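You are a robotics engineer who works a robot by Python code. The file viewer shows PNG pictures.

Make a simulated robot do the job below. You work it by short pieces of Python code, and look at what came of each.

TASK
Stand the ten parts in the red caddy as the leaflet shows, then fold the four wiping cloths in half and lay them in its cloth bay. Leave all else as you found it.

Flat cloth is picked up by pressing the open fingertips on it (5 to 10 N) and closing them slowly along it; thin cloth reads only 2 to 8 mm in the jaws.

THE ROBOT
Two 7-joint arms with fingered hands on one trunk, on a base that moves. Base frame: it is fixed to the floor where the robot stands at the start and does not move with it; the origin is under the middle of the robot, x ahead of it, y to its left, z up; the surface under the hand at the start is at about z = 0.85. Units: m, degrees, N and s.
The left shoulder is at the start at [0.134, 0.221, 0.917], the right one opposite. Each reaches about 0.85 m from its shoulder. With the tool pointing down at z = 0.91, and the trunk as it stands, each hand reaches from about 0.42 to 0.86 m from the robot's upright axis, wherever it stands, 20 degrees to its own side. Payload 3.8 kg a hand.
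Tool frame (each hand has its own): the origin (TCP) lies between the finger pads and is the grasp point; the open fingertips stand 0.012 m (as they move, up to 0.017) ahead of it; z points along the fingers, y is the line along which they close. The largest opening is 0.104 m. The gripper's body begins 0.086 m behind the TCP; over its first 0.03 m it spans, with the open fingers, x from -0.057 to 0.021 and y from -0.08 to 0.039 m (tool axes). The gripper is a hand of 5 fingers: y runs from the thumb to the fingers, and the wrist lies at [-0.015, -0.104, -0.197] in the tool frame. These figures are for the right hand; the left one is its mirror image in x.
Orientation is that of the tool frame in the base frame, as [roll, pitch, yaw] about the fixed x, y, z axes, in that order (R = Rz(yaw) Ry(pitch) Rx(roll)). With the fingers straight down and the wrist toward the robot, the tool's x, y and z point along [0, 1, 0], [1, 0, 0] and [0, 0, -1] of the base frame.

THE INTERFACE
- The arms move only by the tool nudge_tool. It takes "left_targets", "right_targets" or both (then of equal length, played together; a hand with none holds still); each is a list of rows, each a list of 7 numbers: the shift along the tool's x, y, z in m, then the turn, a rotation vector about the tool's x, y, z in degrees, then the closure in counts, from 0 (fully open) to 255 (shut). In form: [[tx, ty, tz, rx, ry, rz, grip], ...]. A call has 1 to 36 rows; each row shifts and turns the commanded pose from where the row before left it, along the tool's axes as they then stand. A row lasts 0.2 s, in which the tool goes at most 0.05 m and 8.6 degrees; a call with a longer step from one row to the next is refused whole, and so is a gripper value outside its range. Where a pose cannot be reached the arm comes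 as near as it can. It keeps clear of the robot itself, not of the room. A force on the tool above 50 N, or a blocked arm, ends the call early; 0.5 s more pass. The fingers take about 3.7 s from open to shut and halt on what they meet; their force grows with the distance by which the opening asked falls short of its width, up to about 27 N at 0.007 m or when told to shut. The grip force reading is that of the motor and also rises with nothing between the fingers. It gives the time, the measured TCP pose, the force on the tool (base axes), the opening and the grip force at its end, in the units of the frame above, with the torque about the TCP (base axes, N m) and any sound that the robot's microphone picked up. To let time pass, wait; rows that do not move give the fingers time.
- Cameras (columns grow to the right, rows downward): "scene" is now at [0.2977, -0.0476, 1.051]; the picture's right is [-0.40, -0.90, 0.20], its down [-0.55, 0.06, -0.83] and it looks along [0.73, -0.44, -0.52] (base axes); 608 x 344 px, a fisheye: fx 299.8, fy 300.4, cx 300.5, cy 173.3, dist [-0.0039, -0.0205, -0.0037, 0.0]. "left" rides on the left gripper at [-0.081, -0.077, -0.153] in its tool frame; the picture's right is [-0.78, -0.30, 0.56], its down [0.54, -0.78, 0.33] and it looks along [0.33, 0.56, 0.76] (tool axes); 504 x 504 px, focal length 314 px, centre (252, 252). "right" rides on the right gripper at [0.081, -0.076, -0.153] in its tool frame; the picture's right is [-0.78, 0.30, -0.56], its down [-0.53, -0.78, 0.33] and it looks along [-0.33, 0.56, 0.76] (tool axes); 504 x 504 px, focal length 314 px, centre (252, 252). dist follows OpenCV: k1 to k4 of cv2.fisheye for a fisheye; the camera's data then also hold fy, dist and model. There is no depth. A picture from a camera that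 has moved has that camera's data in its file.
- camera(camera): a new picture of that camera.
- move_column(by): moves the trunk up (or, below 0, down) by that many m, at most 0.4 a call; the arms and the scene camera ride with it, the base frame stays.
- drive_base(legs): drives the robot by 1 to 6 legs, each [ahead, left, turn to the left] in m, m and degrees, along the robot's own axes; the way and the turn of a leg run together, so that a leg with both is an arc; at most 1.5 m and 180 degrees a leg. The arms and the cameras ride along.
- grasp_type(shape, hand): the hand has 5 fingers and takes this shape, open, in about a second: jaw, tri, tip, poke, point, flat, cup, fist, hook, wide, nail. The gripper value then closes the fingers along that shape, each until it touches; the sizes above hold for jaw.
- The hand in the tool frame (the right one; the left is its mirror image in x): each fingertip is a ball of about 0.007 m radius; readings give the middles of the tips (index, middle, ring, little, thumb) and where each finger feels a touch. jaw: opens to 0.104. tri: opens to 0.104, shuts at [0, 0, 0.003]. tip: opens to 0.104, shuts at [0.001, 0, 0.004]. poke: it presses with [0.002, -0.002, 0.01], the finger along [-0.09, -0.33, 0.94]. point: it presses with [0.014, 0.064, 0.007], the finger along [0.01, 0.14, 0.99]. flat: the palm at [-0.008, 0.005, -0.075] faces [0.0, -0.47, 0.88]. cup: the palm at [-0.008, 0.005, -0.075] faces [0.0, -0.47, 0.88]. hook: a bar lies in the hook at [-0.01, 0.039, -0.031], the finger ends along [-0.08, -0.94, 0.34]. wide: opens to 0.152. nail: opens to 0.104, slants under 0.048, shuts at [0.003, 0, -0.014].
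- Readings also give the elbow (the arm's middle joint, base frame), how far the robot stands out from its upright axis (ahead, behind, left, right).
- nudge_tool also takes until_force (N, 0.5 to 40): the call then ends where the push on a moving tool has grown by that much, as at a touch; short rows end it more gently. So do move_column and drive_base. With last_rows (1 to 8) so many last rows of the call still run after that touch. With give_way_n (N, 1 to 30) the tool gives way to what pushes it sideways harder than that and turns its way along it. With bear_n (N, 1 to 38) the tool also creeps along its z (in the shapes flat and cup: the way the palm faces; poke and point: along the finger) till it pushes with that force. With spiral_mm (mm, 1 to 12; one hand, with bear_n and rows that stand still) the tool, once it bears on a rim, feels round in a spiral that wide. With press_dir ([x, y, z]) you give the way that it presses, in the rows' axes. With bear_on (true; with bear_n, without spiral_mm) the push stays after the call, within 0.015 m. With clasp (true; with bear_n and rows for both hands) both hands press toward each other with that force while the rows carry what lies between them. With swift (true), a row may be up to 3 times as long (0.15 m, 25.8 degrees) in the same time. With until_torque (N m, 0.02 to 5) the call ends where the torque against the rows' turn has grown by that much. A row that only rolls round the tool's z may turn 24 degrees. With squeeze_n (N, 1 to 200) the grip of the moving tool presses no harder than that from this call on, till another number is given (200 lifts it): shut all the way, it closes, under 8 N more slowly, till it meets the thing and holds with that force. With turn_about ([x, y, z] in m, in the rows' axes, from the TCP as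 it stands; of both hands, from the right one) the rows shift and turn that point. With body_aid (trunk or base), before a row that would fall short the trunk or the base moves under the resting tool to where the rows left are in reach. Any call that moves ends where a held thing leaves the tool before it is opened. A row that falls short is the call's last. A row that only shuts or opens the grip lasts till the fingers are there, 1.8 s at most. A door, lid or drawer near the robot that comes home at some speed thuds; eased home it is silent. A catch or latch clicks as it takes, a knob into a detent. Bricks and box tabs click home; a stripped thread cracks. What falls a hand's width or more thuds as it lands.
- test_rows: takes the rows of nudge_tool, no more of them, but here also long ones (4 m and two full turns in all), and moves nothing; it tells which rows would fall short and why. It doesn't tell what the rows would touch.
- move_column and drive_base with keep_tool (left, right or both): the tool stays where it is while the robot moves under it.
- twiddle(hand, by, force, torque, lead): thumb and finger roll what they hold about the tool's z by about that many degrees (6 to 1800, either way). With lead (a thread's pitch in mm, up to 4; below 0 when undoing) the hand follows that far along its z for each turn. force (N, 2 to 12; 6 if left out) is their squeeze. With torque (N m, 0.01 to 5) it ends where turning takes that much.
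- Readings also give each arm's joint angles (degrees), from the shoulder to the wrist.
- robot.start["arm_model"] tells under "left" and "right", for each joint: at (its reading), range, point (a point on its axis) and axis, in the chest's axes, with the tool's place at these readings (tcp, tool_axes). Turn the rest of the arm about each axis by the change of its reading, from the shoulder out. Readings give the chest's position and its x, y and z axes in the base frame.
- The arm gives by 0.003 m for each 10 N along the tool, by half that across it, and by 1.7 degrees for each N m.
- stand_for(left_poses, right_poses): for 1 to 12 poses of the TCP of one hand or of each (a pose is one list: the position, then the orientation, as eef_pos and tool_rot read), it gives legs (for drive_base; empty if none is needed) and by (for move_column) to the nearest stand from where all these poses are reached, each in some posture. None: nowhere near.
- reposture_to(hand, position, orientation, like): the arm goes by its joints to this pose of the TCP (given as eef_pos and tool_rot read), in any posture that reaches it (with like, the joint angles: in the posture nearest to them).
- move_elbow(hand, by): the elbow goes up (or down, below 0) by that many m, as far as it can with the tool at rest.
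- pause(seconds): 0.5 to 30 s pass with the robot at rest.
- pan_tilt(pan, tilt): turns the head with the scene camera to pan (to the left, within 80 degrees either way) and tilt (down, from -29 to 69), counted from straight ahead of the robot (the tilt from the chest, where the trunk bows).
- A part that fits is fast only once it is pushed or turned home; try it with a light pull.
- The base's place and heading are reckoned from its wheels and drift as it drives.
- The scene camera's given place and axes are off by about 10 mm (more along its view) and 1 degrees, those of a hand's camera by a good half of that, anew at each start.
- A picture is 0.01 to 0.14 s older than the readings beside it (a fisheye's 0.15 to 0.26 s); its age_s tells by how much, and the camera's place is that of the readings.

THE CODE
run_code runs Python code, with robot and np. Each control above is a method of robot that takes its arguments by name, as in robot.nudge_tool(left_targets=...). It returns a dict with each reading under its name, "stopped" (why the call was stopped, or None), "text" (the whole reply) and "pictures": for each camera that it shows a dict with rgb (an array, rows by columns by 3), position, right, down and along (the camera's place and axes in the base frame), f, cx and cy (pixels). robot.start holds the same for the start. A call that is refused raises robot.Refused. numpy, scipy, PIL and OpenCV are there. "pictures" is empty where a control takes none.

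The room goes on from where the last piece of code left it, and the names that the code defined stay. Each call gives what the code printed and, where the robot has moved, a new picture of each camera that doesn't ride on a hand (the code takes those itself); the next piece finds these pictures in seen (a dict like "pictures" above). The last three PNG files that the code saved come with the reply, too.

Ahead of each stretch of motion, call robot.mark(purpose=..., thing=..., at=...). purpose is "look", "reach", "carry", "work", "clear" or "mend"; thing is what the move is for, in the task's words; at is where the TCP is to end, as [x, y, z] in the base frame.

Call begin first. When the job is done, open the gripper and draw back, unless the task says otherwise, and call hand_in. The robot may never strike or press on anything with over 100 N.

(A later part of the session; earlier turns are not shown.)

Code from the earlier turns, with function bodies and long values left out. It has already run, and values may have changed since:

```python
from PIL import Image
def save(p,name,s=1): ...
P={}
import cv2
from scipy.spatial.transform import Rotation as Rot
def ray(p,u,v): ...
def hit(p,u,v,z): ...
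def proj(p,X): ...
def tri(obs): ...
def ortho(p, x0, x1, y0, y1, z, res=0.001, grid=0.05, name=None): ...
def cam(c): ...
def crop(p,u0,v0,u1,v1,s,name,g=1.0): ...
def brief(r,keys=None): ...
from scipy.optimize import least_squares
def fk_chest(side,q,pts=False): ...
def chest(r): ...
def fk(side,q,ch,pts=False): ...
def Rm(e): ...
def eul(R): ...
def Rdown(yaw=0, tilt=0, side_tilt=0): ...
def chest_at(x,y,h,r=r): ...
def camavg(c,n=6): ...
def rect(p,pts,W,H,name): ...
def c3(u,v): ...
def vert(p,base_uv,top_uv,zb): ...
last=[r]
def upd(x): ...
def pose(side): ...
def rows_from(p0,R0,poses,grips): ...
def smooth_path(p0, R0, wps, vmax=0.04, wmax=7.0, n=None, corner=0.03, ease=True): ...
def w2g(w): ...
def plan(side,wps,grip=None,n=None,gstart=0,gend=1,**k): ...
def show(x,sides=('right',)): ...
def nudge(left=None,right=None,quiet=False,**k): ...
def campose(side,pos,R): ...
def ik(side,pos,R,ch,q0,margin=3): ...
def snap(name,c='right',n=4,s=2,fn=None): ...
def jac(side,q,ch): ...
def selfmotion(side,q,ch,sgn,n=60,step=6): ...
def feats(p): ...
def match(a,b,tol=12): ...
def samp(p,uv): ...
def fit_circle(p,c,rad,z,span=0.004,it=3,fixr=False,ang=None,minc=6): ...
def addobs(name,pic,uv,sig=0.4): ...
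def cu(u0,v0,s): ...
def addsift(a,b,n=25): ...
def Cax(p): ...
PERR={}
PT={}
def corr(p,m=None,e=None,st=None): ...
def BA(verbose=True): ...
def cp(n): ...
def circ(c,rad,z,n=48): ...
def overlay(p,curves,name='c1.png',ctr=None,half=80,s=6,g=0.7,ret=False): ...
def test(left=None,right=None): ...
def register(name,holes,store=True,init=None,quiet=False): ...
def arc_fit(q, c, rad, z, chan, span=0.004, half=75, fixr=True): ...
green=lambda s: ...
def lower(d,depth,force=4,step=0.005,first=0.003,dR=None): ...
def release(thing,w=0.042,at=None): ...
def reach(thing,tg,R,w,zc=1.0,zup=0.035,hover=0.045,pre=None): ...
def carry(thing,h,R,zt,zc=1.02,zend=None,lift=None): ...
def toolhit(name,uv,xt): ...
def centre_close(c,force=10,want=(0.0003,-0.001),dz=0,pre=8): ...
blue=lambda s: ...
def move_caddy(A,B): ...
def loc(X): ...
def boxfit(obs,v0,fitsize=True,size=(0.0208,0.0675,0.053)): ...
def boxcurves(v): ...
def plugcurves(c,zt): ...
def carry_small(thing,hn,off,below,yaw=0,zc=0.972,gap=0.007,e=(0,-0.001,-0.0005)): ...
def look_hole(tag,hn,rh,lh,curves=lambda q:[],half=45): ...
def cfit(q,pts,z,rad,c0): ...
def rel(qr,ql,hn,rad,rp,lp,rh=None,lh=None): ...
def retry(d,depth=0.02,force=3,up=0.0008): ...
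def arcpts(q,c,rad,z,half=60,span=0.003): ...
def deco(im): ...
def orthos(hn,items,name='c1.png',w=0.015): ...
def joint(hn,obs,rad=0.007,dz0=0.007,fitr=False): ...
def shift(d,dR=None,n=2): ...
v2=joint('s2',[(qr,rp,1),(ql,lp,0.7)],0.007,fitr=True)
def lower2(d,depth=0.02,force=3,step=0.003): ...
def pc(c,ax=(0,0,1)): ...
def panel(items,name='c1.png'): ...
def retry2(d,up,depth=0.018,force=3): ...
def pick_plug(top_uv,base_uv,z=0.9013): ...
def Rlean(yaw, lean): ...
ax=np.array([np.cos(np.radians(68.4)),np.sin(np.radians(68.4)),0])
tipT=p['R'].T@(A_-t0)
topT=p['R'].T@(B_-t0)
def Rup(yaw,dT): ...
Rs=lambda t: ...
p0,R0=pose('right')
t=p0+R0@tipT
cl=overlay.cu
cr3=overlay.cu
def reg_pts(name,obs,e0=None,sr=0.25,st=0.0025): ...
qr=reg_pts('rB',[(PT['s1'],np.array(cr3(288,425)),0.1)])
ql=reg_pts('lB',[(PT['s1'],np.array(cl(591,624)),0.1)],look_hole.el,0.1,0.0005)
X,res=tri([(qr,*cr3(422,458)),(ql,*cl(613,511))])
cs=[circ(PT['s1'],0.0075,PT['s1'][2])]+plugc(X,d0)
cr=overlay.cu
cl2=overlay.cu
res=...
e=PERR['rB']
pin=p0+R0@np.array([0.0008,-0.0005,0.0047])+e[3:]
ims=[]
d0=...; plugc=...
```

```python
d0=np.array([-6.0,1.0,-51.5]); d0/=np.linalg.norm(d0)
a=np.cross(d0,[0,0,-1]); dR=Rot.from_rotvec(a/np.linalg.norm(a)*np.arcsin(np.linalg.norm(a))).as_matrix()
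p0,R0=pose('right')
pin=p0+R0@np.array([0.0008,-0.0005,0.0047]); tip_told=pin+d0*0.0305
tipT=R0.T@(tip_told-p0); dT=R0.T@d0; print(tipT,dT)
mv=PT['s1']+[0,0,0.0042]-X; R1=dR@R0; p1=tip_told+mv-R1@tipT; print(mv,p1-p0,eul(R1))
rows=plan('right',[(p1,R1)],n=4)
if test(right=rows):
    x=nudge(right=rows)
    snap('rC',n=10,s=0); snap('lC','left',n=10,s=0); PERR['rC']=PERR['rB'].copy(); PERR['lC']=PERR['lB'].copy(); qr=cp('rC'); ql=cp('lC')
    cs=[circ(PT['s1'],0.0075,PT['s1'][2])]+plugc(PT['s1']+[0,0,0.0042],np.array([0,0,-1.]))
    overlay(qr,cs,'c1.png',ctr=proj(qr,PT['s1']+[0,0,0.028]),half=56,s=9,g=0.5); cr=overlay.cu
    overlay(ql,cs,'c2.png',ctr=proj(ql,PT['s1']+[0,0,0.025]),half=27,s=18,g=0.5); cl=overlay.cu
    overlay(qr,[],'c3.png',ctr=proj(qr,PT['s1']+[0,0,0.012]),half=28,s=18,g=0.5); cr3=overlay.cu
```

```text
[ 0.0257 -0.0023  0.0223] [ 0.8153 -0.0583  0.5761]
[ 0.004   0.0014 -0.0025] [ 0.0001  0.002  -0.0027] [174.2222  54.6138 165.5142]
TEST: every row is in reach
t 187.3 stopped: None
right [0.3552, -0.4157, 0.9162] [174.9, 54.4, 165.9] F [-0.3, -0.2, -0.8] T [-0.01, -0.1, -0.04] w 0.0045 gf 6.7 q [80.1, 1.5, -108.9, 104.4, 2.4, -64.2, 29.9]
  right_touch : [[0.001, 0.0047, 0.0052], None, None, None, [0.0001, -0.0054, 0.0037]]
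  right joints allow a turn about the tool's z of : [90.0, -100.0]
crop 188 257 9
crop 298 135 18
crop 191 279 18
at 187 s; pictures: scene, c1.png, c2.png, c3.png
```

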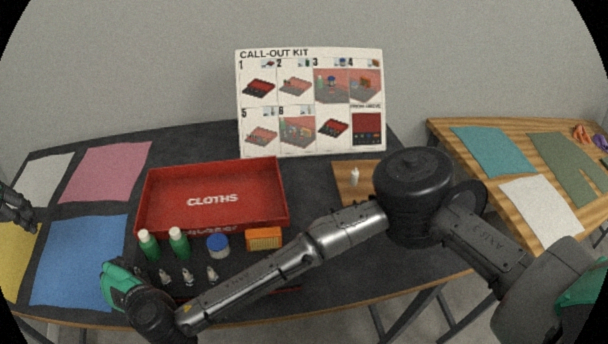

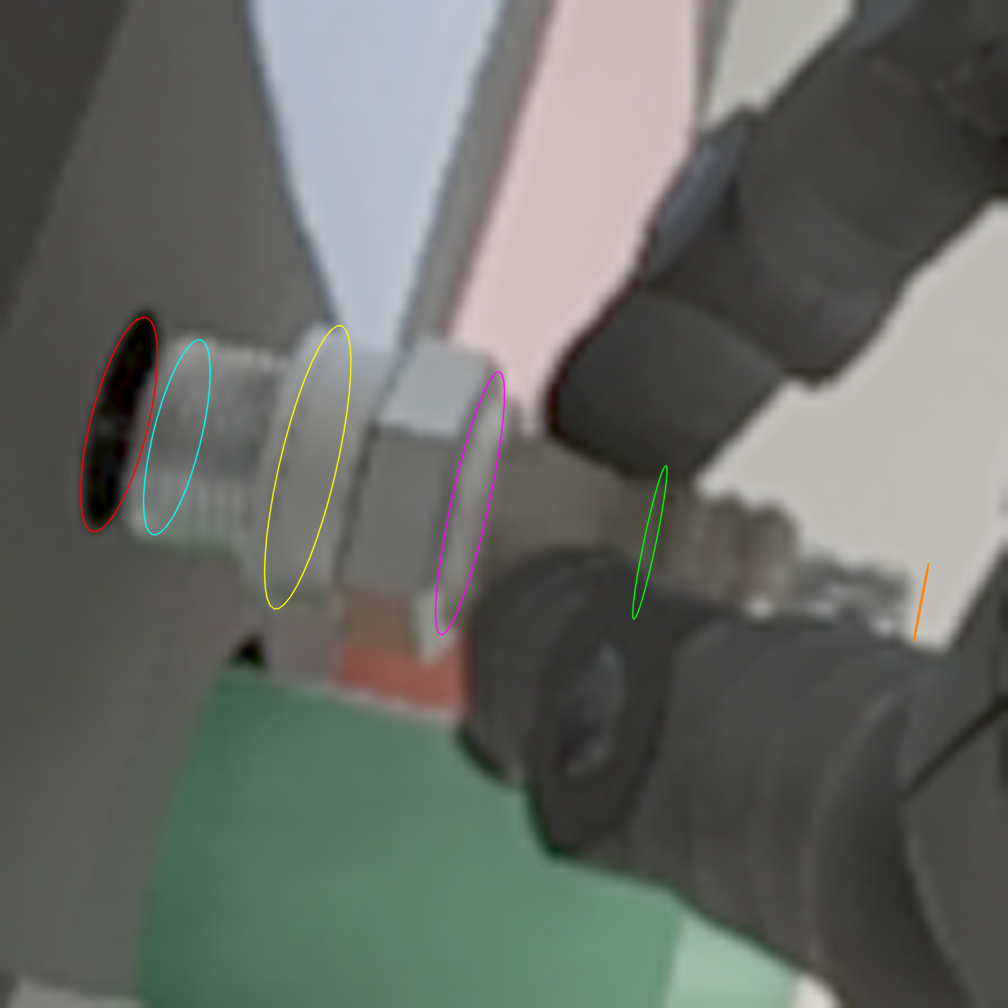

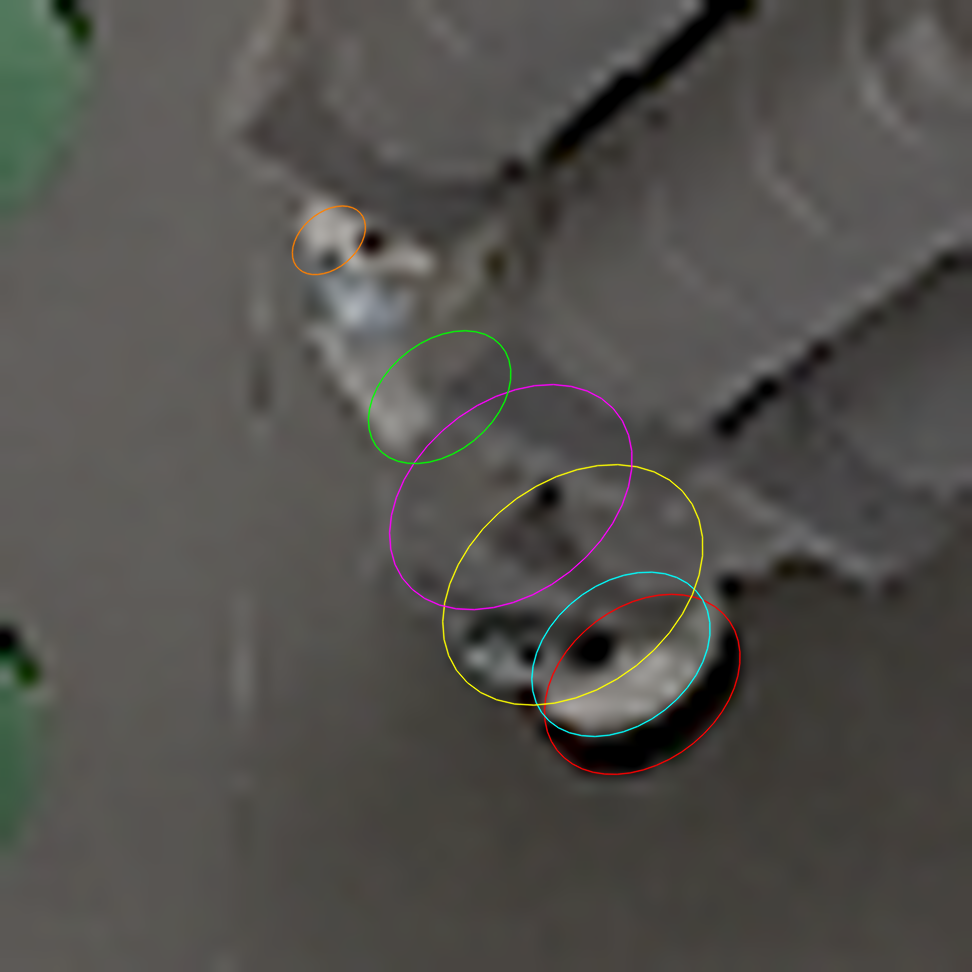

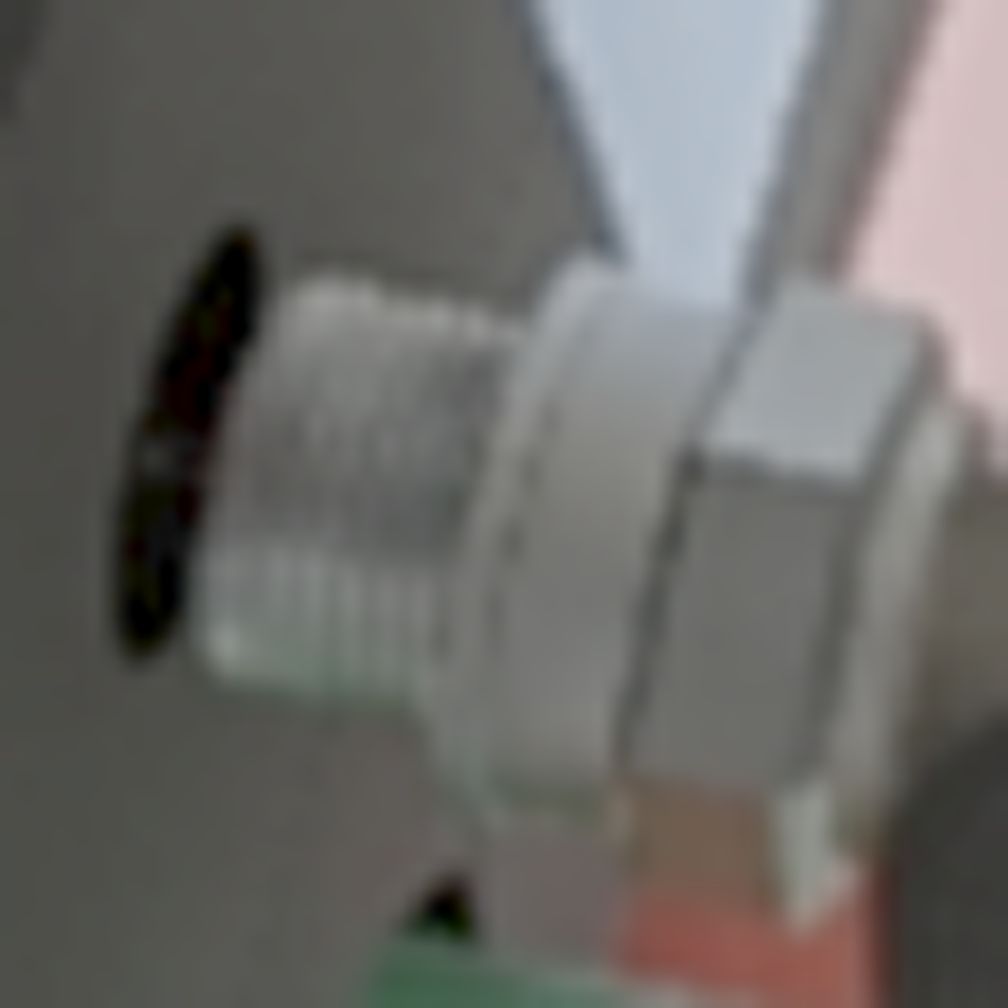

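```python
o=fit_circle(qr,PT['s1'],0.0075,PT['s1'][2],span=0.003); print(o)
# lateral profiles in right cam: along horizontal direction normal to the view
v=(PT['s1']-qr['position'])*[1,1,0]; v/=np.linalg.norm(v); n_=np.array([-v[1],v[0],0]); print('view',v,'normal',n_)
ts=np.linspace(-0.013,0.013,105)
import matplotlib; matplotlib.use('Agg'); import matplotlib.pyplot as plt
fig,ax=plt.subplots(2,1,figsize=(10,9))
for h in (0.0,0.0002,0.0045,0.006,0.0075,0.009):
    s=samp(qr,proj(qr,PT['s1']+[0,0,h]+ts[:,None]*n_)).mean(1); ax[0].plot(ts*1000,s,label=str(h))
ax[0].legend(); ax[0].grid(); ax[0].set_xticks(range(-13,14))
v2=(PT['s1']-ql['position'])*[1,1,0]; v2/=np.linalg.norm(v2); n2=np.array([-v2[1],v2[0],0]); print(v2,n2)
for h in (-0.002,0.0,0.002,0.0035,0.005,0.013):
    s=samp(ql,proj(ql,PT['s1']+[0,0,h]+ts[:,None]*n2)).mean(1); ax[1].plot(ts*1000,s,label=str(h))
ax[1].legend(); ax[1].grid(); ax[1].set_xticks(range(-13,14)); fig.savefig('c1.png')
a=ortho(ql,0.345,0.375,-0.4331,-0.4031,0.8768+0.0035,res=0.00004,grid=0)
a=(255*(a/255)**0.5).astype(np.uint8); cv2.circle(a,(375,375),175,(255,0,0),1); cv2.drawMarker(a,(375,375),(255,0,0)); Image.fromarray(a).save('c2.png')
```

```text
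(array([ 0.3602, -0.4176]), np.float64(0.007979003488438875), np.float64(0.19446842690458), 60)
view [ 0.973   0.2306 -0.    ] normal [-0.2306  0.973   0.    ]
Traceback (most recent call last):
  File "code106", line 5, in <module>
    import matplotlib; matplotlib.use('Agg'); import matplotlib.pyplot as plt
    ^^^^^^^^^^^^^^^^^
ModuleNotFoundError: No module named 'matplotlib'
at 187 s; pictures: none, as the robot has not moved
```

```python
def edges(s,ts,sign):
    g=np.gradient(s)*sign; m=len(ts)//2
    i=np.argmax(g[:m-20]); j=m+20+np.argmin(g[m+20:])
    cen=lambda k,gg:(ts[k-4:k+5]*np.clip(gg[k-4:k+5],0,None)).sum()/np.clip(gg[k-4:k+5],0,None).sum()
    return cen(i,g)*1000,cen(j,-g)*1000
ts=np.linspace(-0.0095,0.0095,77)
for h in (-0.0002,0.0,0.0002,0.0045,0.005,0.006,0.007,0.008,0.009):
    s=samp(qr,proj(qr,PT['s1']+[0,0,h]+ts[:,None]*n_)).mean(1); 
    try:
        a,b=edges(s,ts,-1 if h<0.002 else 1); print(h,round(a,2),round(b,2),'mid',round((a+b)/2,2),'w',round(b-a,2))
    except Exception as e: print(h,e)
a=ortho(ql,0.345,0.375,-0.4331,-0.4031,0.8768+0.0035,res=0.00004,grid=0)
a=(255*(a/255)**0.5).astype(np.uint8); cv2.circle(a,(375,375),175,(255,0,0),1); cv2.drawMarker(a,(375,375),(255,0,0))
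b=ortho(ql,0.345,0.375,-0.4331,-0.4031,0.8768,res=0.00004,grid=0)
b=(255*(b/255)**0.5).astype(np.uint8); cv2.circle(b,(375,375),188,(255,0,0),1); cv2.drawMarker(b,(375,375),(255,0,0))
Image.fromarray(np.hstack([a,b])).save('c2.png')
```

```text
-0.0002 -7.31 8.01 mid 0.35 w 15.32
0.0 -7.38 8.07 mid 0.35 w 15.45
0.0002 -7.34 7.98 mid 0.32 w 15.32
0.0045 -7.01 6.95 mid -0.03 w 13.96
0.005 -6.95 6.98 mid 0.02 w 13.93
0.006 -6.85 6.75 mid -0.05 w 13.6
0.007 -6.52 6.83 mid 0.15 w 13.34
0.008 -6.47 6.95 mid 0.24 w 13.42
0.009 -6.45 6.95 mid 0.25 w 13.39
at 187 s; pictures: c2.png
```

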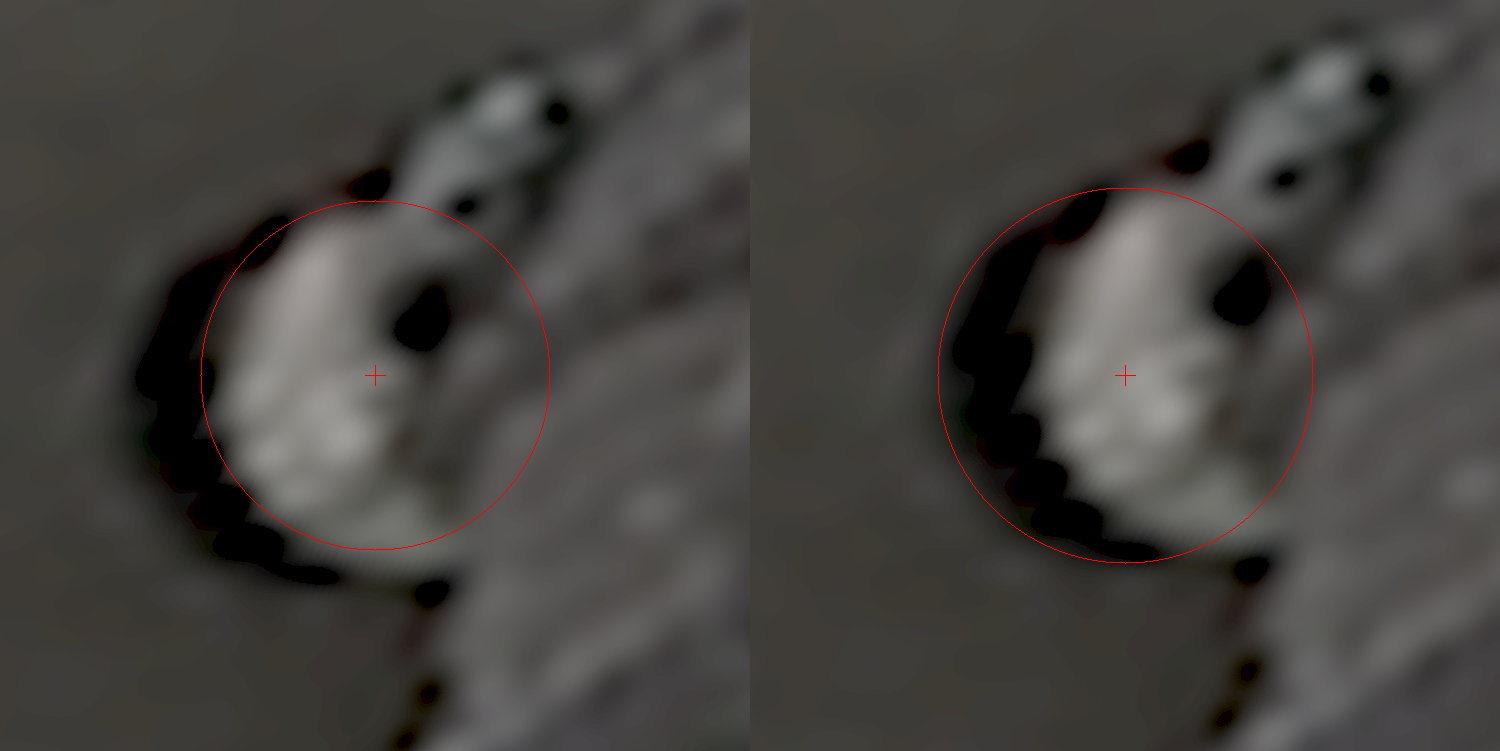

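```python
x=lower2([0.0004,0.0005],depth=0.0165,force=5,step=0.0025)
snap('rD',n=6,s=0); snap('lD','left',n=6,s=0); PERR['rD']=PERR['rB'].copy(); PERR['lD']=PERR['lB'].copy(); qr=cp('rD'); ql=cp('lD')
cs=[circ(PT['s1'],0.0075,PT['s1'][2])]+plugc(PT['s1']+[0,0,-0.009],np.array([0,0,-1.]))[1:]
overlay(qr,cs,'c1.png',ctr=proj(qr,PT['s1']+[0,-0.02,0.025]),half=80,s=6,g=0.5); cr=overlay.cu
overlay(ql,cs,'c2.png',ctr=proj(ql,PT['s1']+[0,0,0.025]),half=36,s=14,g=0.5); cl=overlay.cu
```

```text
t 188.6 stopped: stopped in row 6 (right hand): the held thing left the tool; the commanded pose is now the measured one
right [0.356, -0.4141, 0.9095] [174.6, 54.5, 165.7] F [-0.7, -0.2, 0.6] T [-0.02, -0.1, -0.06] w 0.0 gf 0.1 q [79.2, 1.1, -109.3, 103.3, 1.4, -63.7, 30.2]
  right joints allow a turn about the tool's z of : [90.0, -100.0]
  stopped in row 6 (right hand) : the held thing left the tool; the commanded pose is now the measured one
crop 161 269 6
crop 289 126 14
at 189 s; pictures: scene, c1.png, c2.png
```

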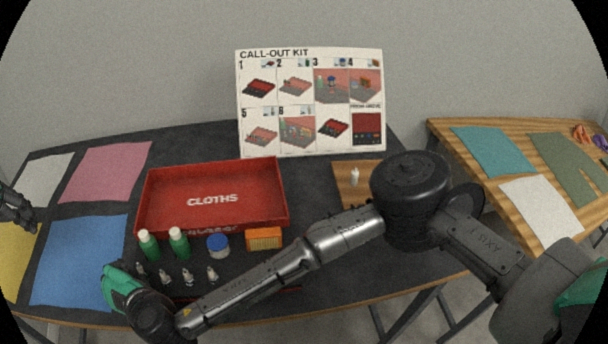

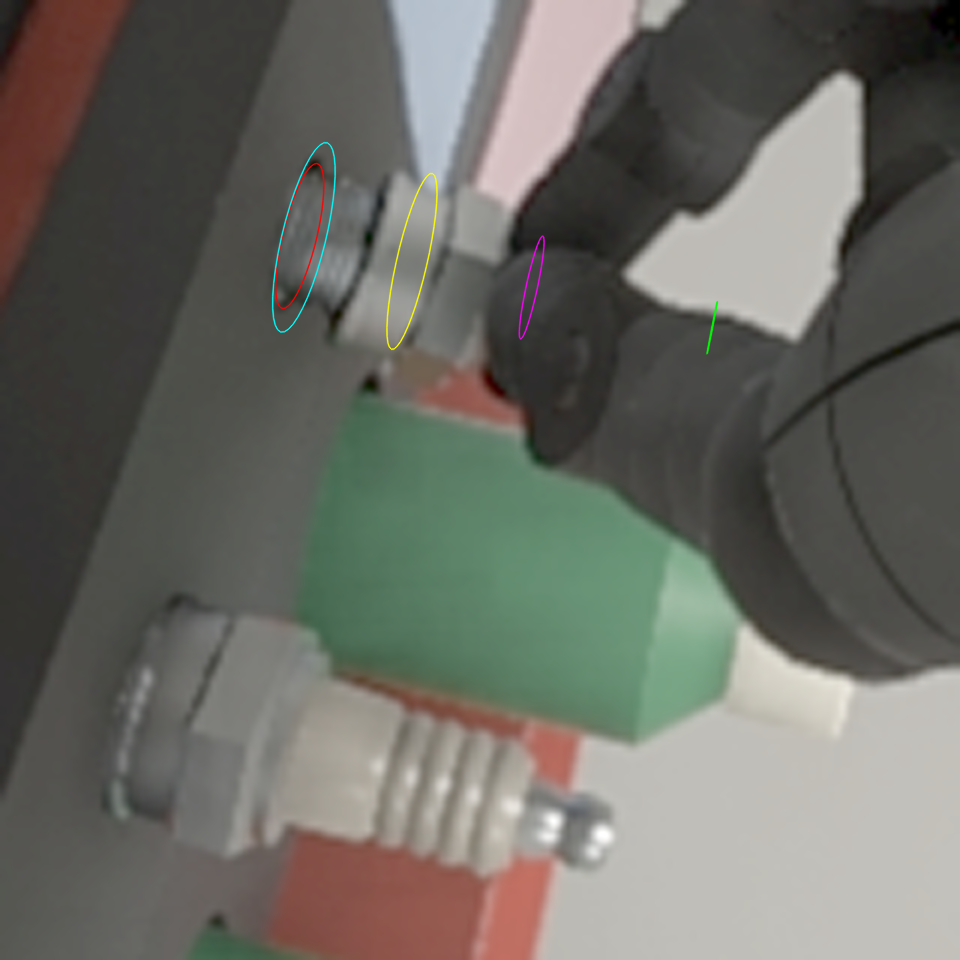

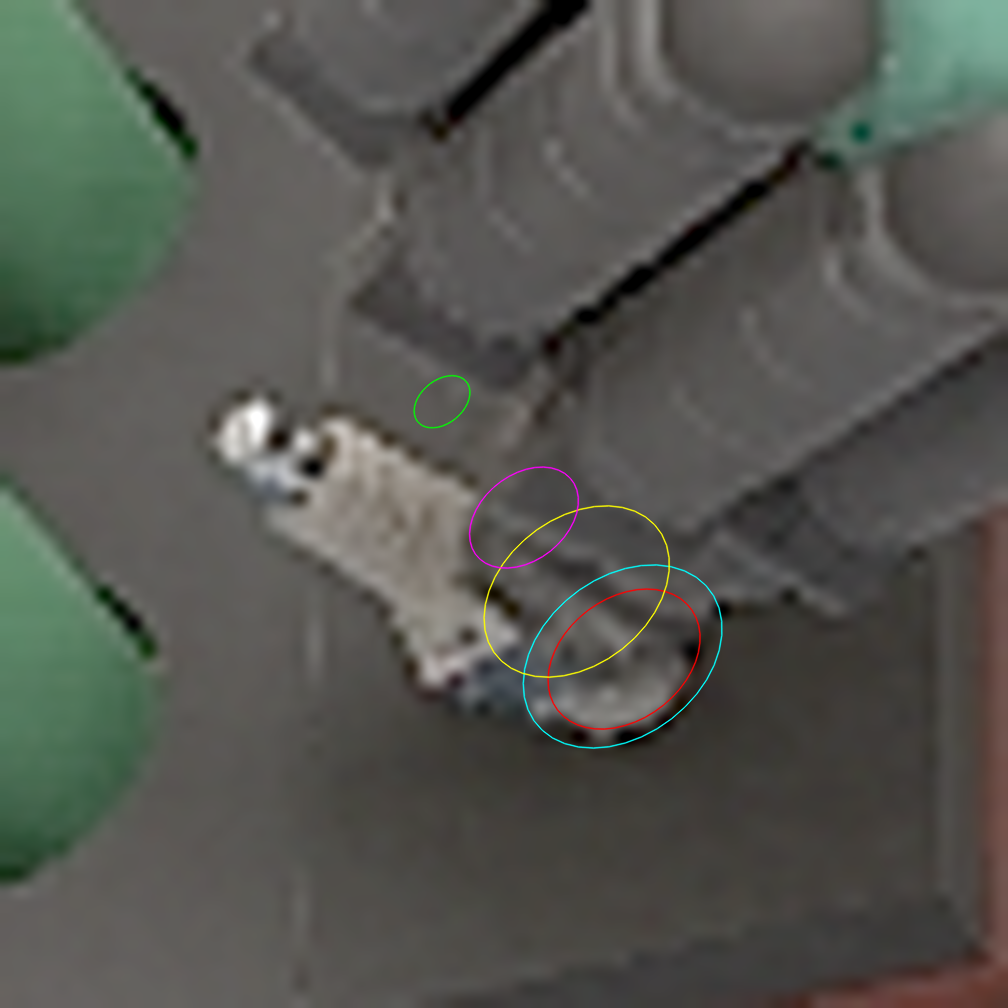

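```python
snap('rD',n=10,s=0); snap('lD','left',n=10,s=0); qr=cp('rD'); ql=cp('lD'); snap('sD','scene',n=10,s=0)
overlay(qr,[circ(PT['s1'],0.0075,PT['s1'][2])],'c1.png',ctr=proj(qr,PT['s1']+[0,0,0.014]),half=30,s=16,g=0.5); cr=overlay.cu
overlay(ql,[circ(PT['s1'],0.0075,PT['s1'][2])],'c2.png',ctr=proj(ql,PT['s1']+[0.008,0,0.02]),half=27,s=18,g=0.5); cl=overlay.cu
crop(P['sD'],110,240,200,310,11,'c3.png',0.7)
print(last[0]['right_fingertips'])
```

```text
crop 202 282 16
crop 294 139 18
[[0.0004, 0.0042, 0.0032], [-0.0085, -0.0036, -0.0537], [-0.0251, -0.0069, -0.0612], [-0.0359, -0.0069, -0.067], [0.0003, -0.0066, 0.0018]]
at 189 s; pictures: c1.png, c2.png, c3.png
```

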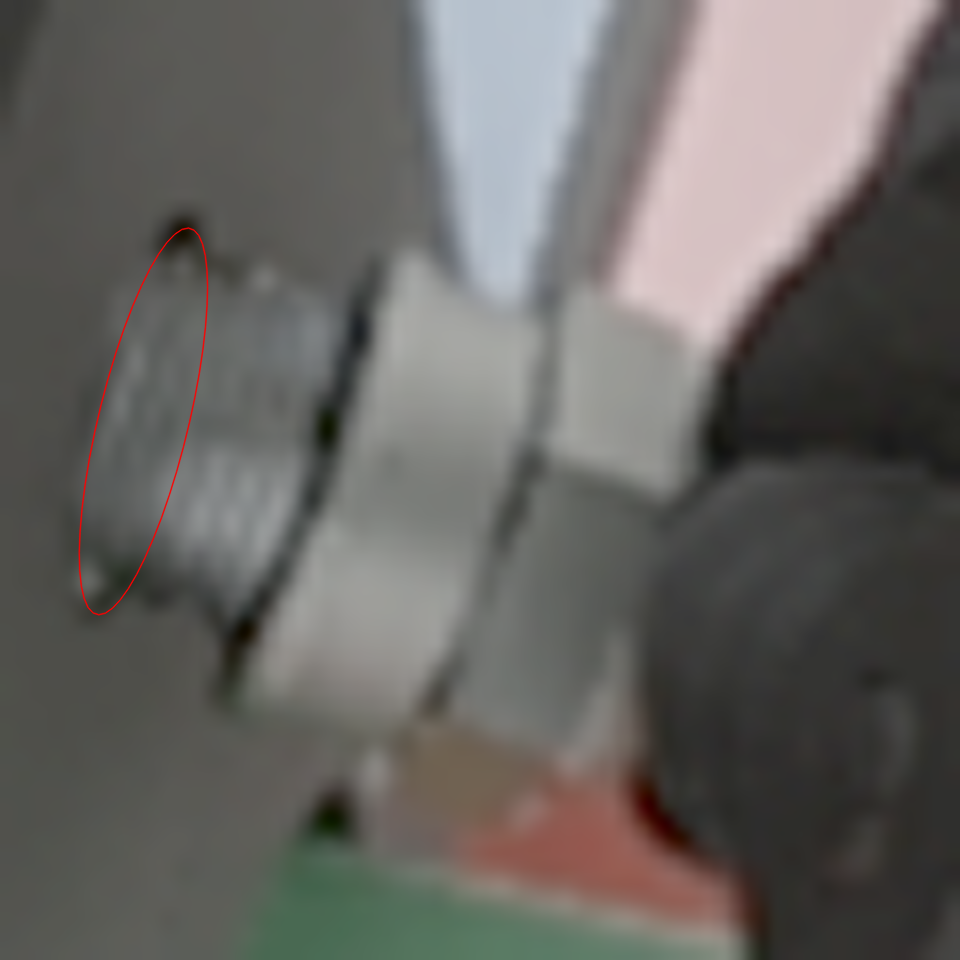

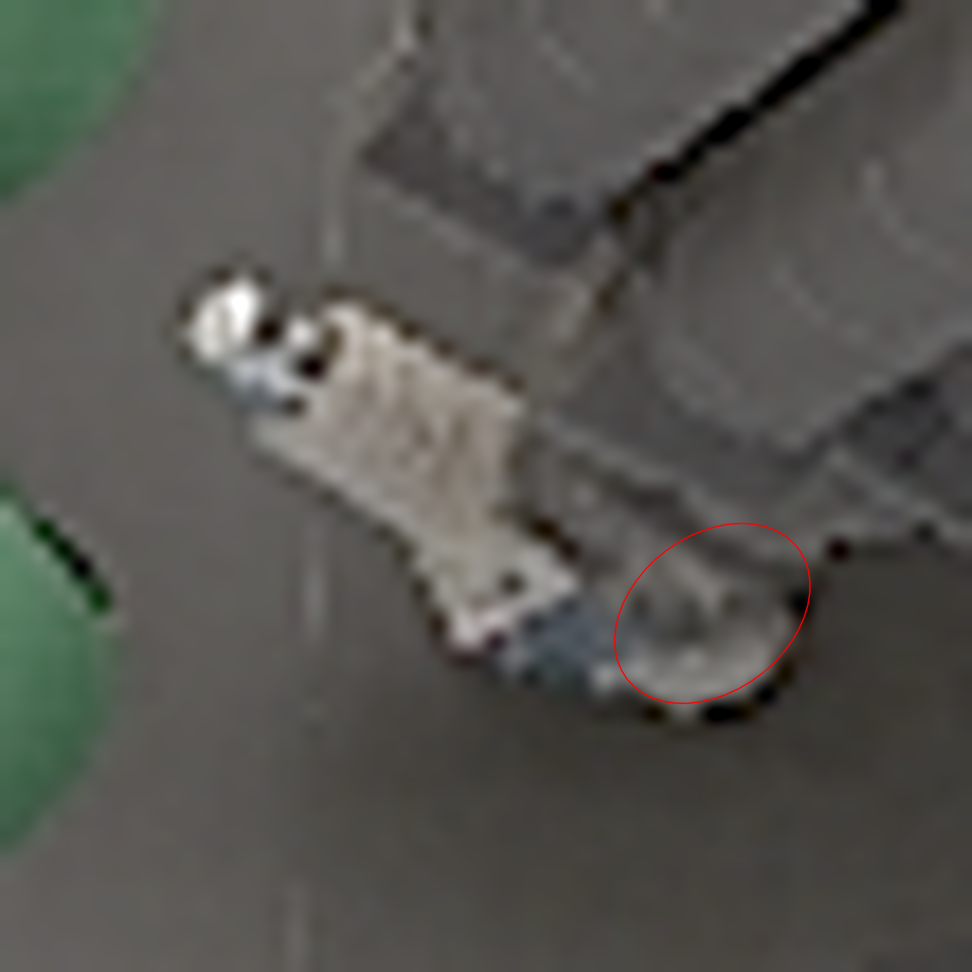

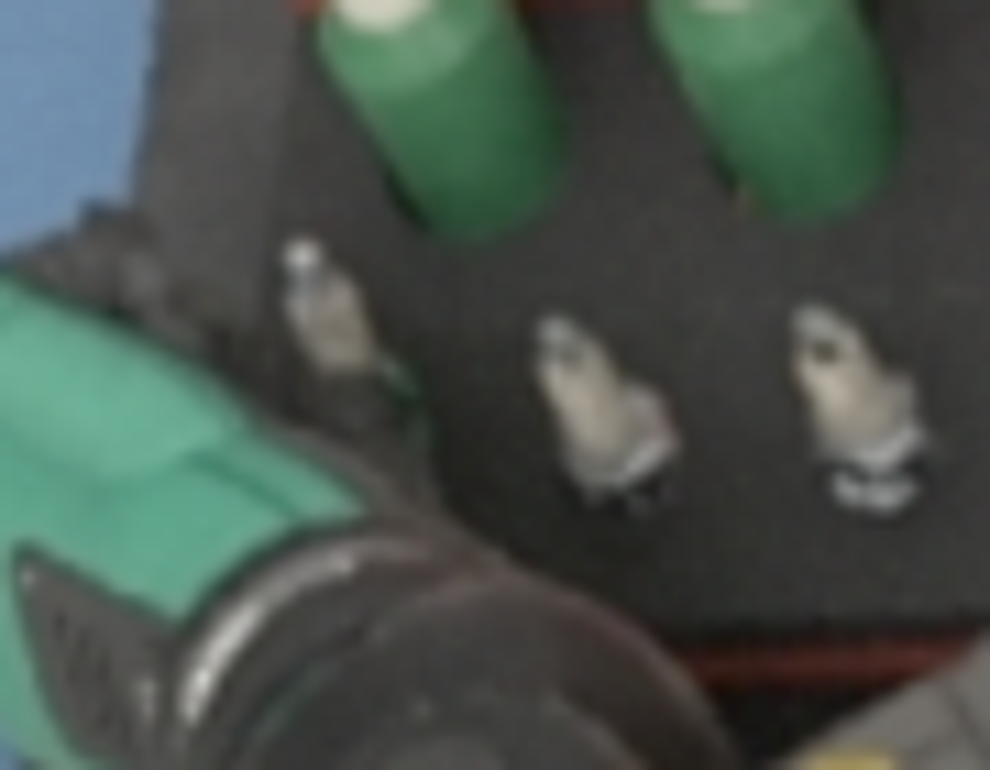

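```python
qr=reg_pts('rD',[(PT['s1'],np.array(cr(140,415)),0.1)],PERR['rB'],0.1,0.001)
def f(v):
    t=PT['s1']+v[:3]; d=np.array([v[3],v[4],1.]); d/=np.linalg.norm(d)
    return np.r_[(proj(ql,t+d*0.051)-cl(225,320))/0.3,(proj(qr,t+d*0.0095)-cr(318,478))/0.4,(proj(qr,t+d*0.0155)-cr(490,510))/1.0,(proj(ql,t+d*0.042)-cl(312,378))/0.6,(v[0]-0.0001)/0.0007,v[1]/0.0005]
s=least_squares(f,[0,0,-0.002,0.3,0],x_scale=[1e-3]*3+[.02]*2); print(s.x.round(4),s.fun.round(1))
tP=PT['s1']+s.x[:3]; dP=np.array([*s.x[3:],1.]); dP/=np.linalg.norm(dP); print('tilt',np.degrees(np.arccos(dP[2])),'top',tP+dP*0.052)
cs=plugc(tP,-dP)
a=overlay(qr,cs,ctr=proj(qr,PT['s1']+[0,0,0.025]),half=54,s=7,g=0.5,ret=True); b=overlay(ql,cs,ctr=proj(ql,PT['s1']+[0.008,0,0.02]),half=27,s=14,g=0.5,ret=True)
Image.fromarray(np.hstack([a,b])).save('c1.png')
p0,R0=pose('right'); e=PERR['rD']; print('tool err',e[3:]); print(R0)
# finger model overlay
tl=lambda v: p0+e[3:]+R0@np.array(v)
idx=np.array([tl([0.0004,0.0042,0.0032]),tl([0.001,0.016,-0.012]),tl([0.003,0.028,-0.035])]); thb=np.array([tl([0.0003,-0.0066,0.0018]),tl([0.002,-0.017,-0.02]),tl([0.004,-0.03,-0.05])])
overlay(qr,[idx,thb],'c2.png',ctr=proj(qr,tl([0,0,-0.025])),half=80,s=6,g=0.45)
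```

```text
rD [-0.02  0.   -0.  ] [-0.3 -2.3 -2. ] 0.22
[-0.      0.0005 -0.002   0.3581 -0.0731] [ 0.2  0.4  0.8  0.2 -1.6  1.5  0.6  0.1 -0.2  1. ]
tilt 20.076075821404302 top [ 0.3774 -0.4212  0.9237]
crop 195 262 7
crop 294 139 14
tool err [-0.0003 -0.0023 -0.002 ]
[[-0.5627  0.1717  0.8086]
 [ 0.1434  0.9836 -0.109 ]
 [-0.8141  0.0546 -0.5781]]
crop 205 224 6
at 189 s; pictures: c1.png, c2.png
```

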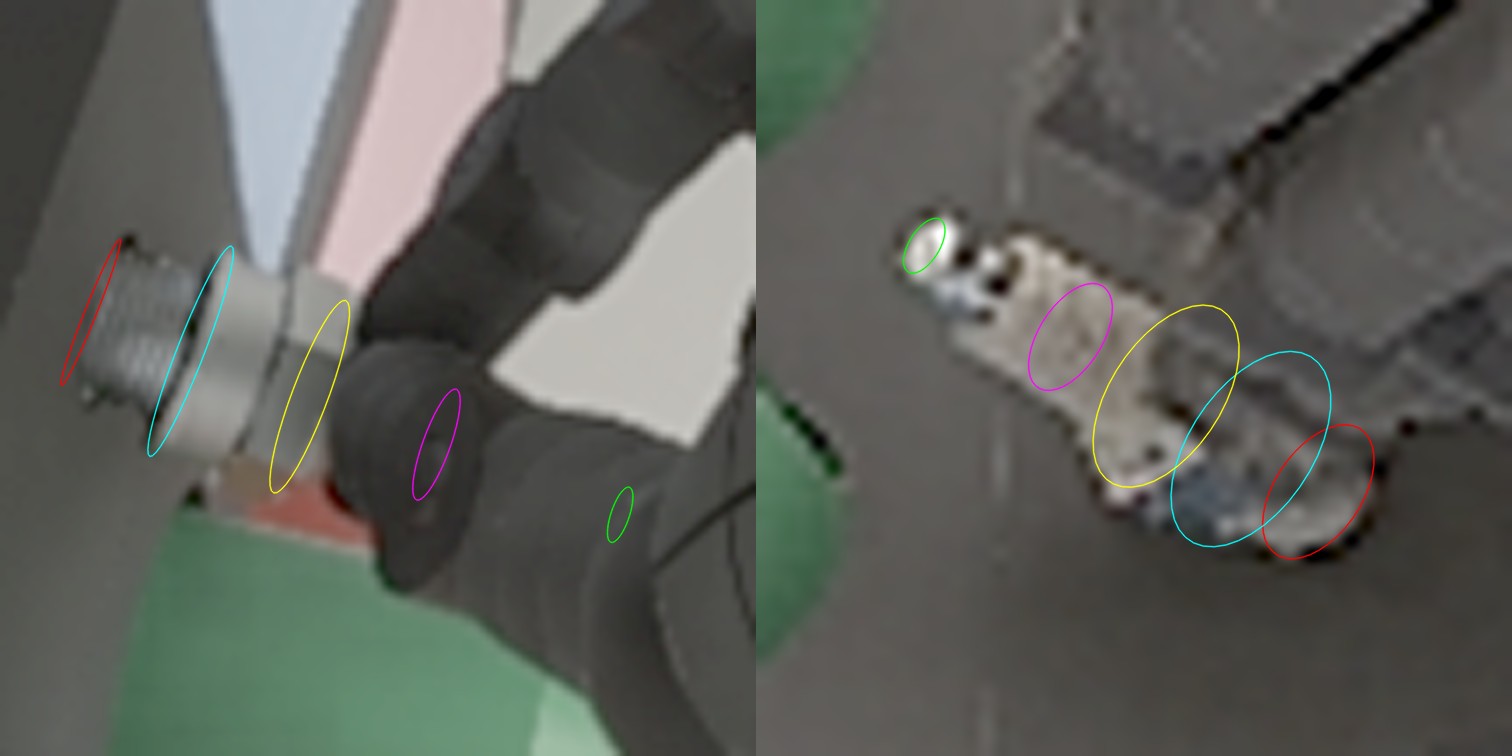

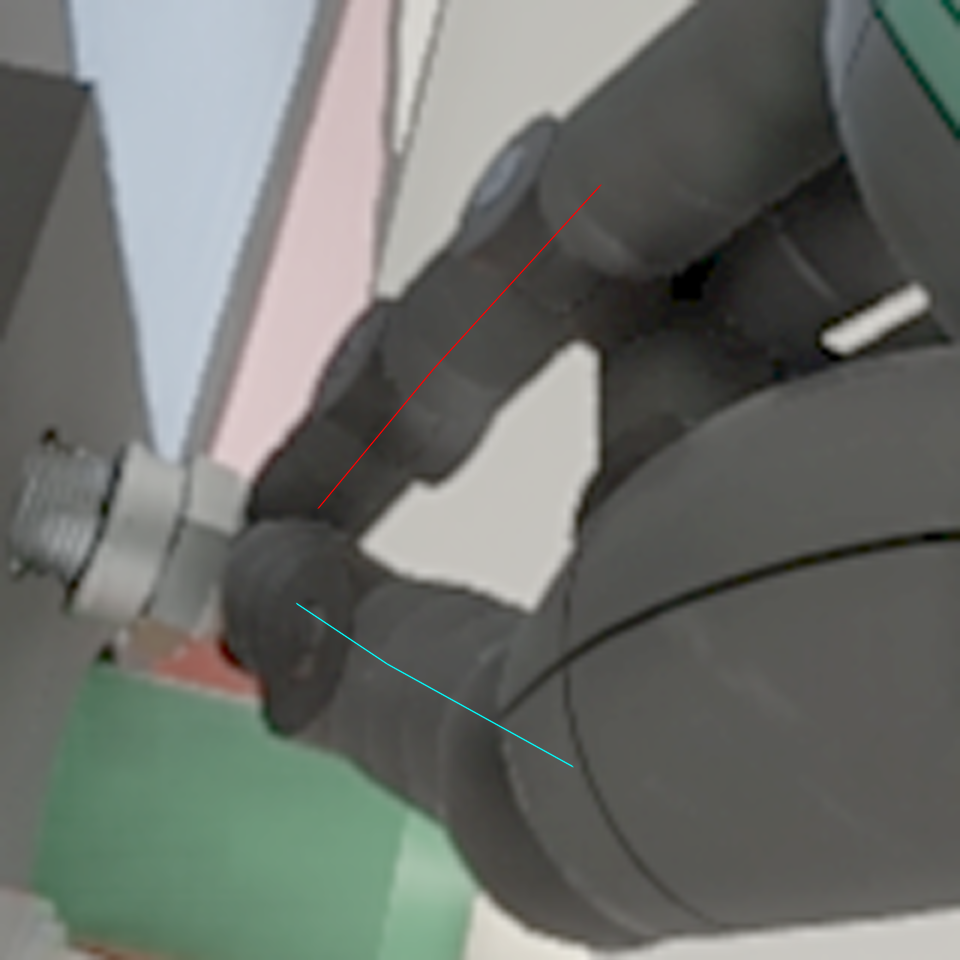

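```python
def plug_spheres(t,d):
    out=[]
    for s in np.arange(0.010,0.0525,0.0005):
        r=0.0098 if s<0.0215 else 0.008 if s<0.0235 else 0.0055 if s<0.043 else 0.0027
        a=np.cross(d,[0,1,0]); a/=np.linalg.norm(a); b=np.cross(d,a)
        for A in np.radians(np.arange(0,360,15)): out.append(t+d*s+r*(np.cos(A)*a+np.sin(A)*b))
    return np.array(out)
def fing_clear(c,R,pts,gap=0.0):
    res=[]
    for seg,sg in (([[0.0004,0.0042,0.0032,0.007],[0.001,0.016,-0.012,0.008],[0.003,0.028,-0.035,0.009]],1),([[0.0003,-0.0066,0.0018,0.007],[0.008,-0.016,-0.014,0.009],[0.012,-0.028,-0.045,0.011]],-1)):
        seg=np.array(seg); seg[:,1]+=sg*gap/2*np.array([1,0.8,0.5]); S=np.vstack([np.linspace(seg[i],seg[i+1],12) for i in range(2)])
        X=S[:,:3]@R.T+c; res.append((np.linalg.norm(X[:,None]-pts[None],axis=2)-S[:,3:4]).min())
    return np.round(np.array(res)*1000,1)
pl0=plug_spheres(tP,dP); pl1=plug_spheres(PT['s1']+[0,0,-0.0095],np.array([0,0,1.]))
c0=p0+e[3:]; print('now',c0,fing_clear(c0,R0,pl0))
u=np.array([0.984,-0.175,0]); 
for xx in (0.378,0.381,0.384,0.387):
    c=np.array([xx,-0.4181-0.175/0.984*(xx-0.36)+0.001,0.9105]); print('closed',c,fing_clear(c,R0,pl0,0.005),'open',fing_clear(c,R0,pl0,0.03))
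for xx in (0.37,0.368,0.366,0.364,0.362):
    c=np.array([xx,-0.4181-0.175/0.984*(xx-0.36)+0.001,0.906]); print('upright',c,fing_clear(c,R0,pl1,0.005))
for xx in np.arange(0.356,0.386,0.005):
    c=np.array([xx,-0.4181-0.175/0.984*(xx-0.36)+0.001,0.9105]); print('pass',round(xx,3),fing_clear(c,R0,pl0,0.028),'plug2',fing_clear(c,R0,pl1+PT['s2']-PT['s1'],0.028))
```

```text
now [ 0.3557 -0.4164  0.9075] [0.4 1.4]
closed [ 0.378  -0.4203  0.9105] [-1.8 -2.4] open [9.  9.3]
closed [ 0.381  -0.4208  0.9105] [-0.3 -1.3] open [10.2 10. ]
closed [ 0.384  -0.4214  0.9105] [ 1.3 -0.2] open [11.4 10.7]
closed [ 0.387  -0.4219  0.9105] [2.9 0.8] open [12.7 11.5]
upright [ 0.37   -0.4189  0.906 ] [ 1.2 -0.8]
upright [ 0.368  -0.4185  0.906 ] [ 0.  -1.6]
upright [ 0.366  -0.4182  0.906 ] [-1.2 -2.3]
upright [ 0.364  -0.4178  0.906 ] [-2.4 -3.1]
upright [ 0.362  -0.4175  0.906 ] [-3.5 -3.8]
pass 0.356 [10.3 10.2] plug2 [52.4 13. ]
pass 0.361 [8.5 9.3] plug2 [52.2 10.7]
pass 0.366 [7.  7.7] plug2 [52.5  8.3]
pass 0.371 [6.7 7.2] plug2 [53.2  6.3]
pass 0.376 [7.5 7.8] plug2 [54.2  4.7]
pass 0.381 [9.3 9.1] plug2 [55.5  3.5]
pass 0.386 [11.5 10.4] plug2 [57.2  2.7]
at 189 s; pictures: none, as the robot has not moved
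```

```python
def hand_clear(c,R,pts,gap):
    S=np.array([[0.014,-0.03,-0.055,0.02],[0.012,-0.035,-0.075,0.022]]); S[:,1]-=gap*0.2
    X=S[:,:3]@R.T+c; return round((np.linalg.norm(X[:,None]-pts[None],axis=2)-S[:,3:4]).min()*1000,1)
pl2=pl1+PT['s2']-PT['s1']
for dy,lean in ((0,0),(-14,0),(-14,6),(-20,6)):
    Rn=Rm([0,0,dy])@R0@Rot.from_rotvec([0,np.radians(lean),0]).as_matrix(); print(dy,lean,'z axis',Rn[:,2].round(2))
    h=Rn[:2,2]/np.linalg.norm(Rn[:2,2]); nn=np.array([-h[1],h[0]])
    base=(tP+dP*0.040)[:2]
    for fw in (0.008,0.012,0.015):
        c=np.r_[base+h*fw+nn*0.002,0.912]; print('  fw',fw,c.round(4),'closed',fing_clear(c,Rn,pl0,0.006),'open',fing_clear(c,Rn,pl0,0.026),'p2',fing_clear(c,Rn,pl2,0.026)[1],hand_clear(c,Rn,pl2,0.026))
    for fw in (0.011,0.008,0.005):
        c=np.r_[PT['s1'][:2]+h*fw+nn*0.002,0.9075]; print('  up',fw,c.round(4),fing_clear(c,Rn,pl1,0.006),'p2',fing_clear(c,Rn,pl2,0.006)[1],hand_clear(c,Rn,pl2,0.006))
```

```text
0 0 z axis [ 0.81 -0.11 -0.58]
  fw 0.008 [ 0.3816 -0.4195  0.912 ] closed [ 1.2 -2.3] open [9.7 6.7] p2 5.9 14.2
  fw 0.012 [ 0.3856 -0.42    0.912 ] closed [ 3.5 -1.1] open [11.6  7.6] p2 5.5 10.7
  fw 0.015 [ 0.3885 -0.4204  0.912 ] closed [ 5.4 -0.2] open [13.1  8.2] p2 4.9 8.2
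  up 0.011 [ 0.3711 -0.4176  0.9075] [ 3.3 -1.4] p2 15.2 24.0
  up 0.008 [ 0.3681 -0.4172  0.9075] [ 1.4 -2.4] p2 16.4 26.6
  up 0.005 [ 0.3652 -0.4168  0.9075] [-0.5 -3.3] p2 17.7 29.3
-14 0 z axis [ 0.76 -0.3  -0.58]
  fw 0.008 [ 0.3816 -0.4215  0.912 ] closed [ 1.1 -2.3] open [9.5 6.6] p2 10.3 25.1
  fw 0.012 [ 0.3853 -0.4229  0.912 ] closed [ 3.4 -1. ] open [11.4  7.6] p2 9.2 21.5
  fw 0.015 [ 0.3881 -0.4241  0.912 ] closed [ 5.3 -0.1] open [13.   8.2] p2 8.6 18.8
  up 0.011 [ 0.3709 -0.4203  0.9075] [ 3.3 -1.4] p2 18.8 33.5
  up 0.008 [ 0.3681 -0.4192  0.9075] [ 1.4 -2.4] p2 20.3 36.3
  up 0.005 [ 0.3653 -0.4181  0.9075] [-0.5 -3.4] p2 21.9 39.0
-14 6 z axis [ 0.7  -0.27 -0.66]
  fw 0.008 [ 0.3816 -0.4214  0.912 ] closed [ 1.1 -2.4] open [9.5 6.6] p2 10.4 24.5
  fw 0.012 [ 0.3853 -0.4228  0.912 ] closed [ 3.5 -1.1] open [11.5  7.5] p2 9.6 21.1
  fw 0.015 [ 0.3881 -0.4239  0.912 ] closed [ 5.5 -0.2] open [13.1  8.2] p2 9.1 18.6
  up 0.011 [ 0.3709 -0.4202  0.9075] [ 3.3 -1.5] p2 18.7 32.8
  up 0.008 [ 0.3681 -0.4191  0.9075] [ 1.4 -2.5] p2 20.2 35.6
  up 0.005 [ 0.3653 -0.418   0.9075] [-0.6 -3.4] p2 21.8 38.4
-20 6 z axis [ 0.67 -0.34 -0.66]
  fw 0.008 [ 0.3814 -0.4222  0.912 ] closed [ 1.  -2.4] open [9.4 6.4] p2 12.1 28.9
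  fw 0.012 [ 0.385  -0.4241  0.912 ] closed [ 3.5 -1.1] open [11.4  7.4] p2 10.7 25.4
  fw 0.015 [ 0.3877 -0.4254  0.912 ] closed [ 5.5 -0.1] open [13.1  8.1] p2 10.0 22.8
  up 0.011 [ 0.3707 -0.4213  0.9075] [ 3.4 -1.4] p2 19.9 36.8
  up 0.008 [ 0.368  -0.42    0.9075] [ 1.4 -2.4] p2 21.5 39.6
  up 0.005 [ 0.3653 -0.4186  0.9075] [-0.6 -3.4] p2 23.0 42.3
at 189 s; pictures: none, as the robot has not moved
```

```python
Rn=Rm([0,0,-14])@R0; h=Rn[:2,2]/np.linalg.norm(Rn[:2,2]); nn=np.array([-h[1],h[0]]); ee=e[3:].copy()
c1=np.r_[(tP+dP*0.040)[:2]+h*0.014-nn*0.0003,0.9125]; print(c1,fing_clear(c1,Rn,pl0,0.006),fing_clear(c1,Rn,pl2,0.026))
robot.mark(purpose='mend',thing='spark plug cocked in its hole',at=(c1-ee).tolist())
p0,R0=pose('right')
rows=rows_from(p0,R0,[(p0+[-0.002,0,0.002],R0),(p0+[-0.002,0,0.003],R0),(p0+[-0.001,0,0.004],R0),(p0+[0.0,0,0.005],R0),(p0+[0.0,0,0.005],R0)],[w2g(0.006),w2g(0.012),w2g(0.018),w2g(0.023),w2g(0.023)])
ps=smooth_path(p0+[0,0,0.005],R0,[(c1-ee,Rn)],n=7); rows+=rows_from(p0+[0,0,0.005],R0,ps,[w2g(0.023)]*7)
if test(right=rows):
    x=nudge(right=rows)
    snap('rE',n=6,s=0); snap('lE','left',n=6,s=0); PERR['rE']=PERR['rD'].copy(); PERR['lE']=PERR['lB'].copy(); qr=cp('rE'); ql=cp('lE')
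    cs=[circ(PT['s1'],0.0075,PT['s1'][2])]+plugc(tP,-dP)
    overlay(qr,cs,'c1.png',ctr=proj(qr,PT['s1']+[0,-0.01,0.03]),half=80,s=6,g=0.5); cr=overlay.cu
    overlay(ql,cs,'c2.png',ctr=proj(ql,PT['s1']+[0.01,0,0.025]),half=40,s=12,g=0.5); cl=overlay.cu
```

```text
[ 0.3863 -0.4258  0.9125] [3.  1.7] [54.8  6.7]
TEST: every row is in reach
t 191.5 stopped: None
right [0.3864, -0.4229, 0.9149] [175.0, 54.7, 152.1] F [-0.5, -0.3, -0.5] T [-0.01, -0.14, -0.03] w 0.023 gf 0.1 q [70.6, -2.9, -101.2, 94.9, -0.3, -74.3, 25.7]
  right joints allow a turn about the tool's z of : [60.0, -90.0]
crop 162 235 6
crop 278 125 12
at 192 s; pictures: scene, c1.png, c2.png
```

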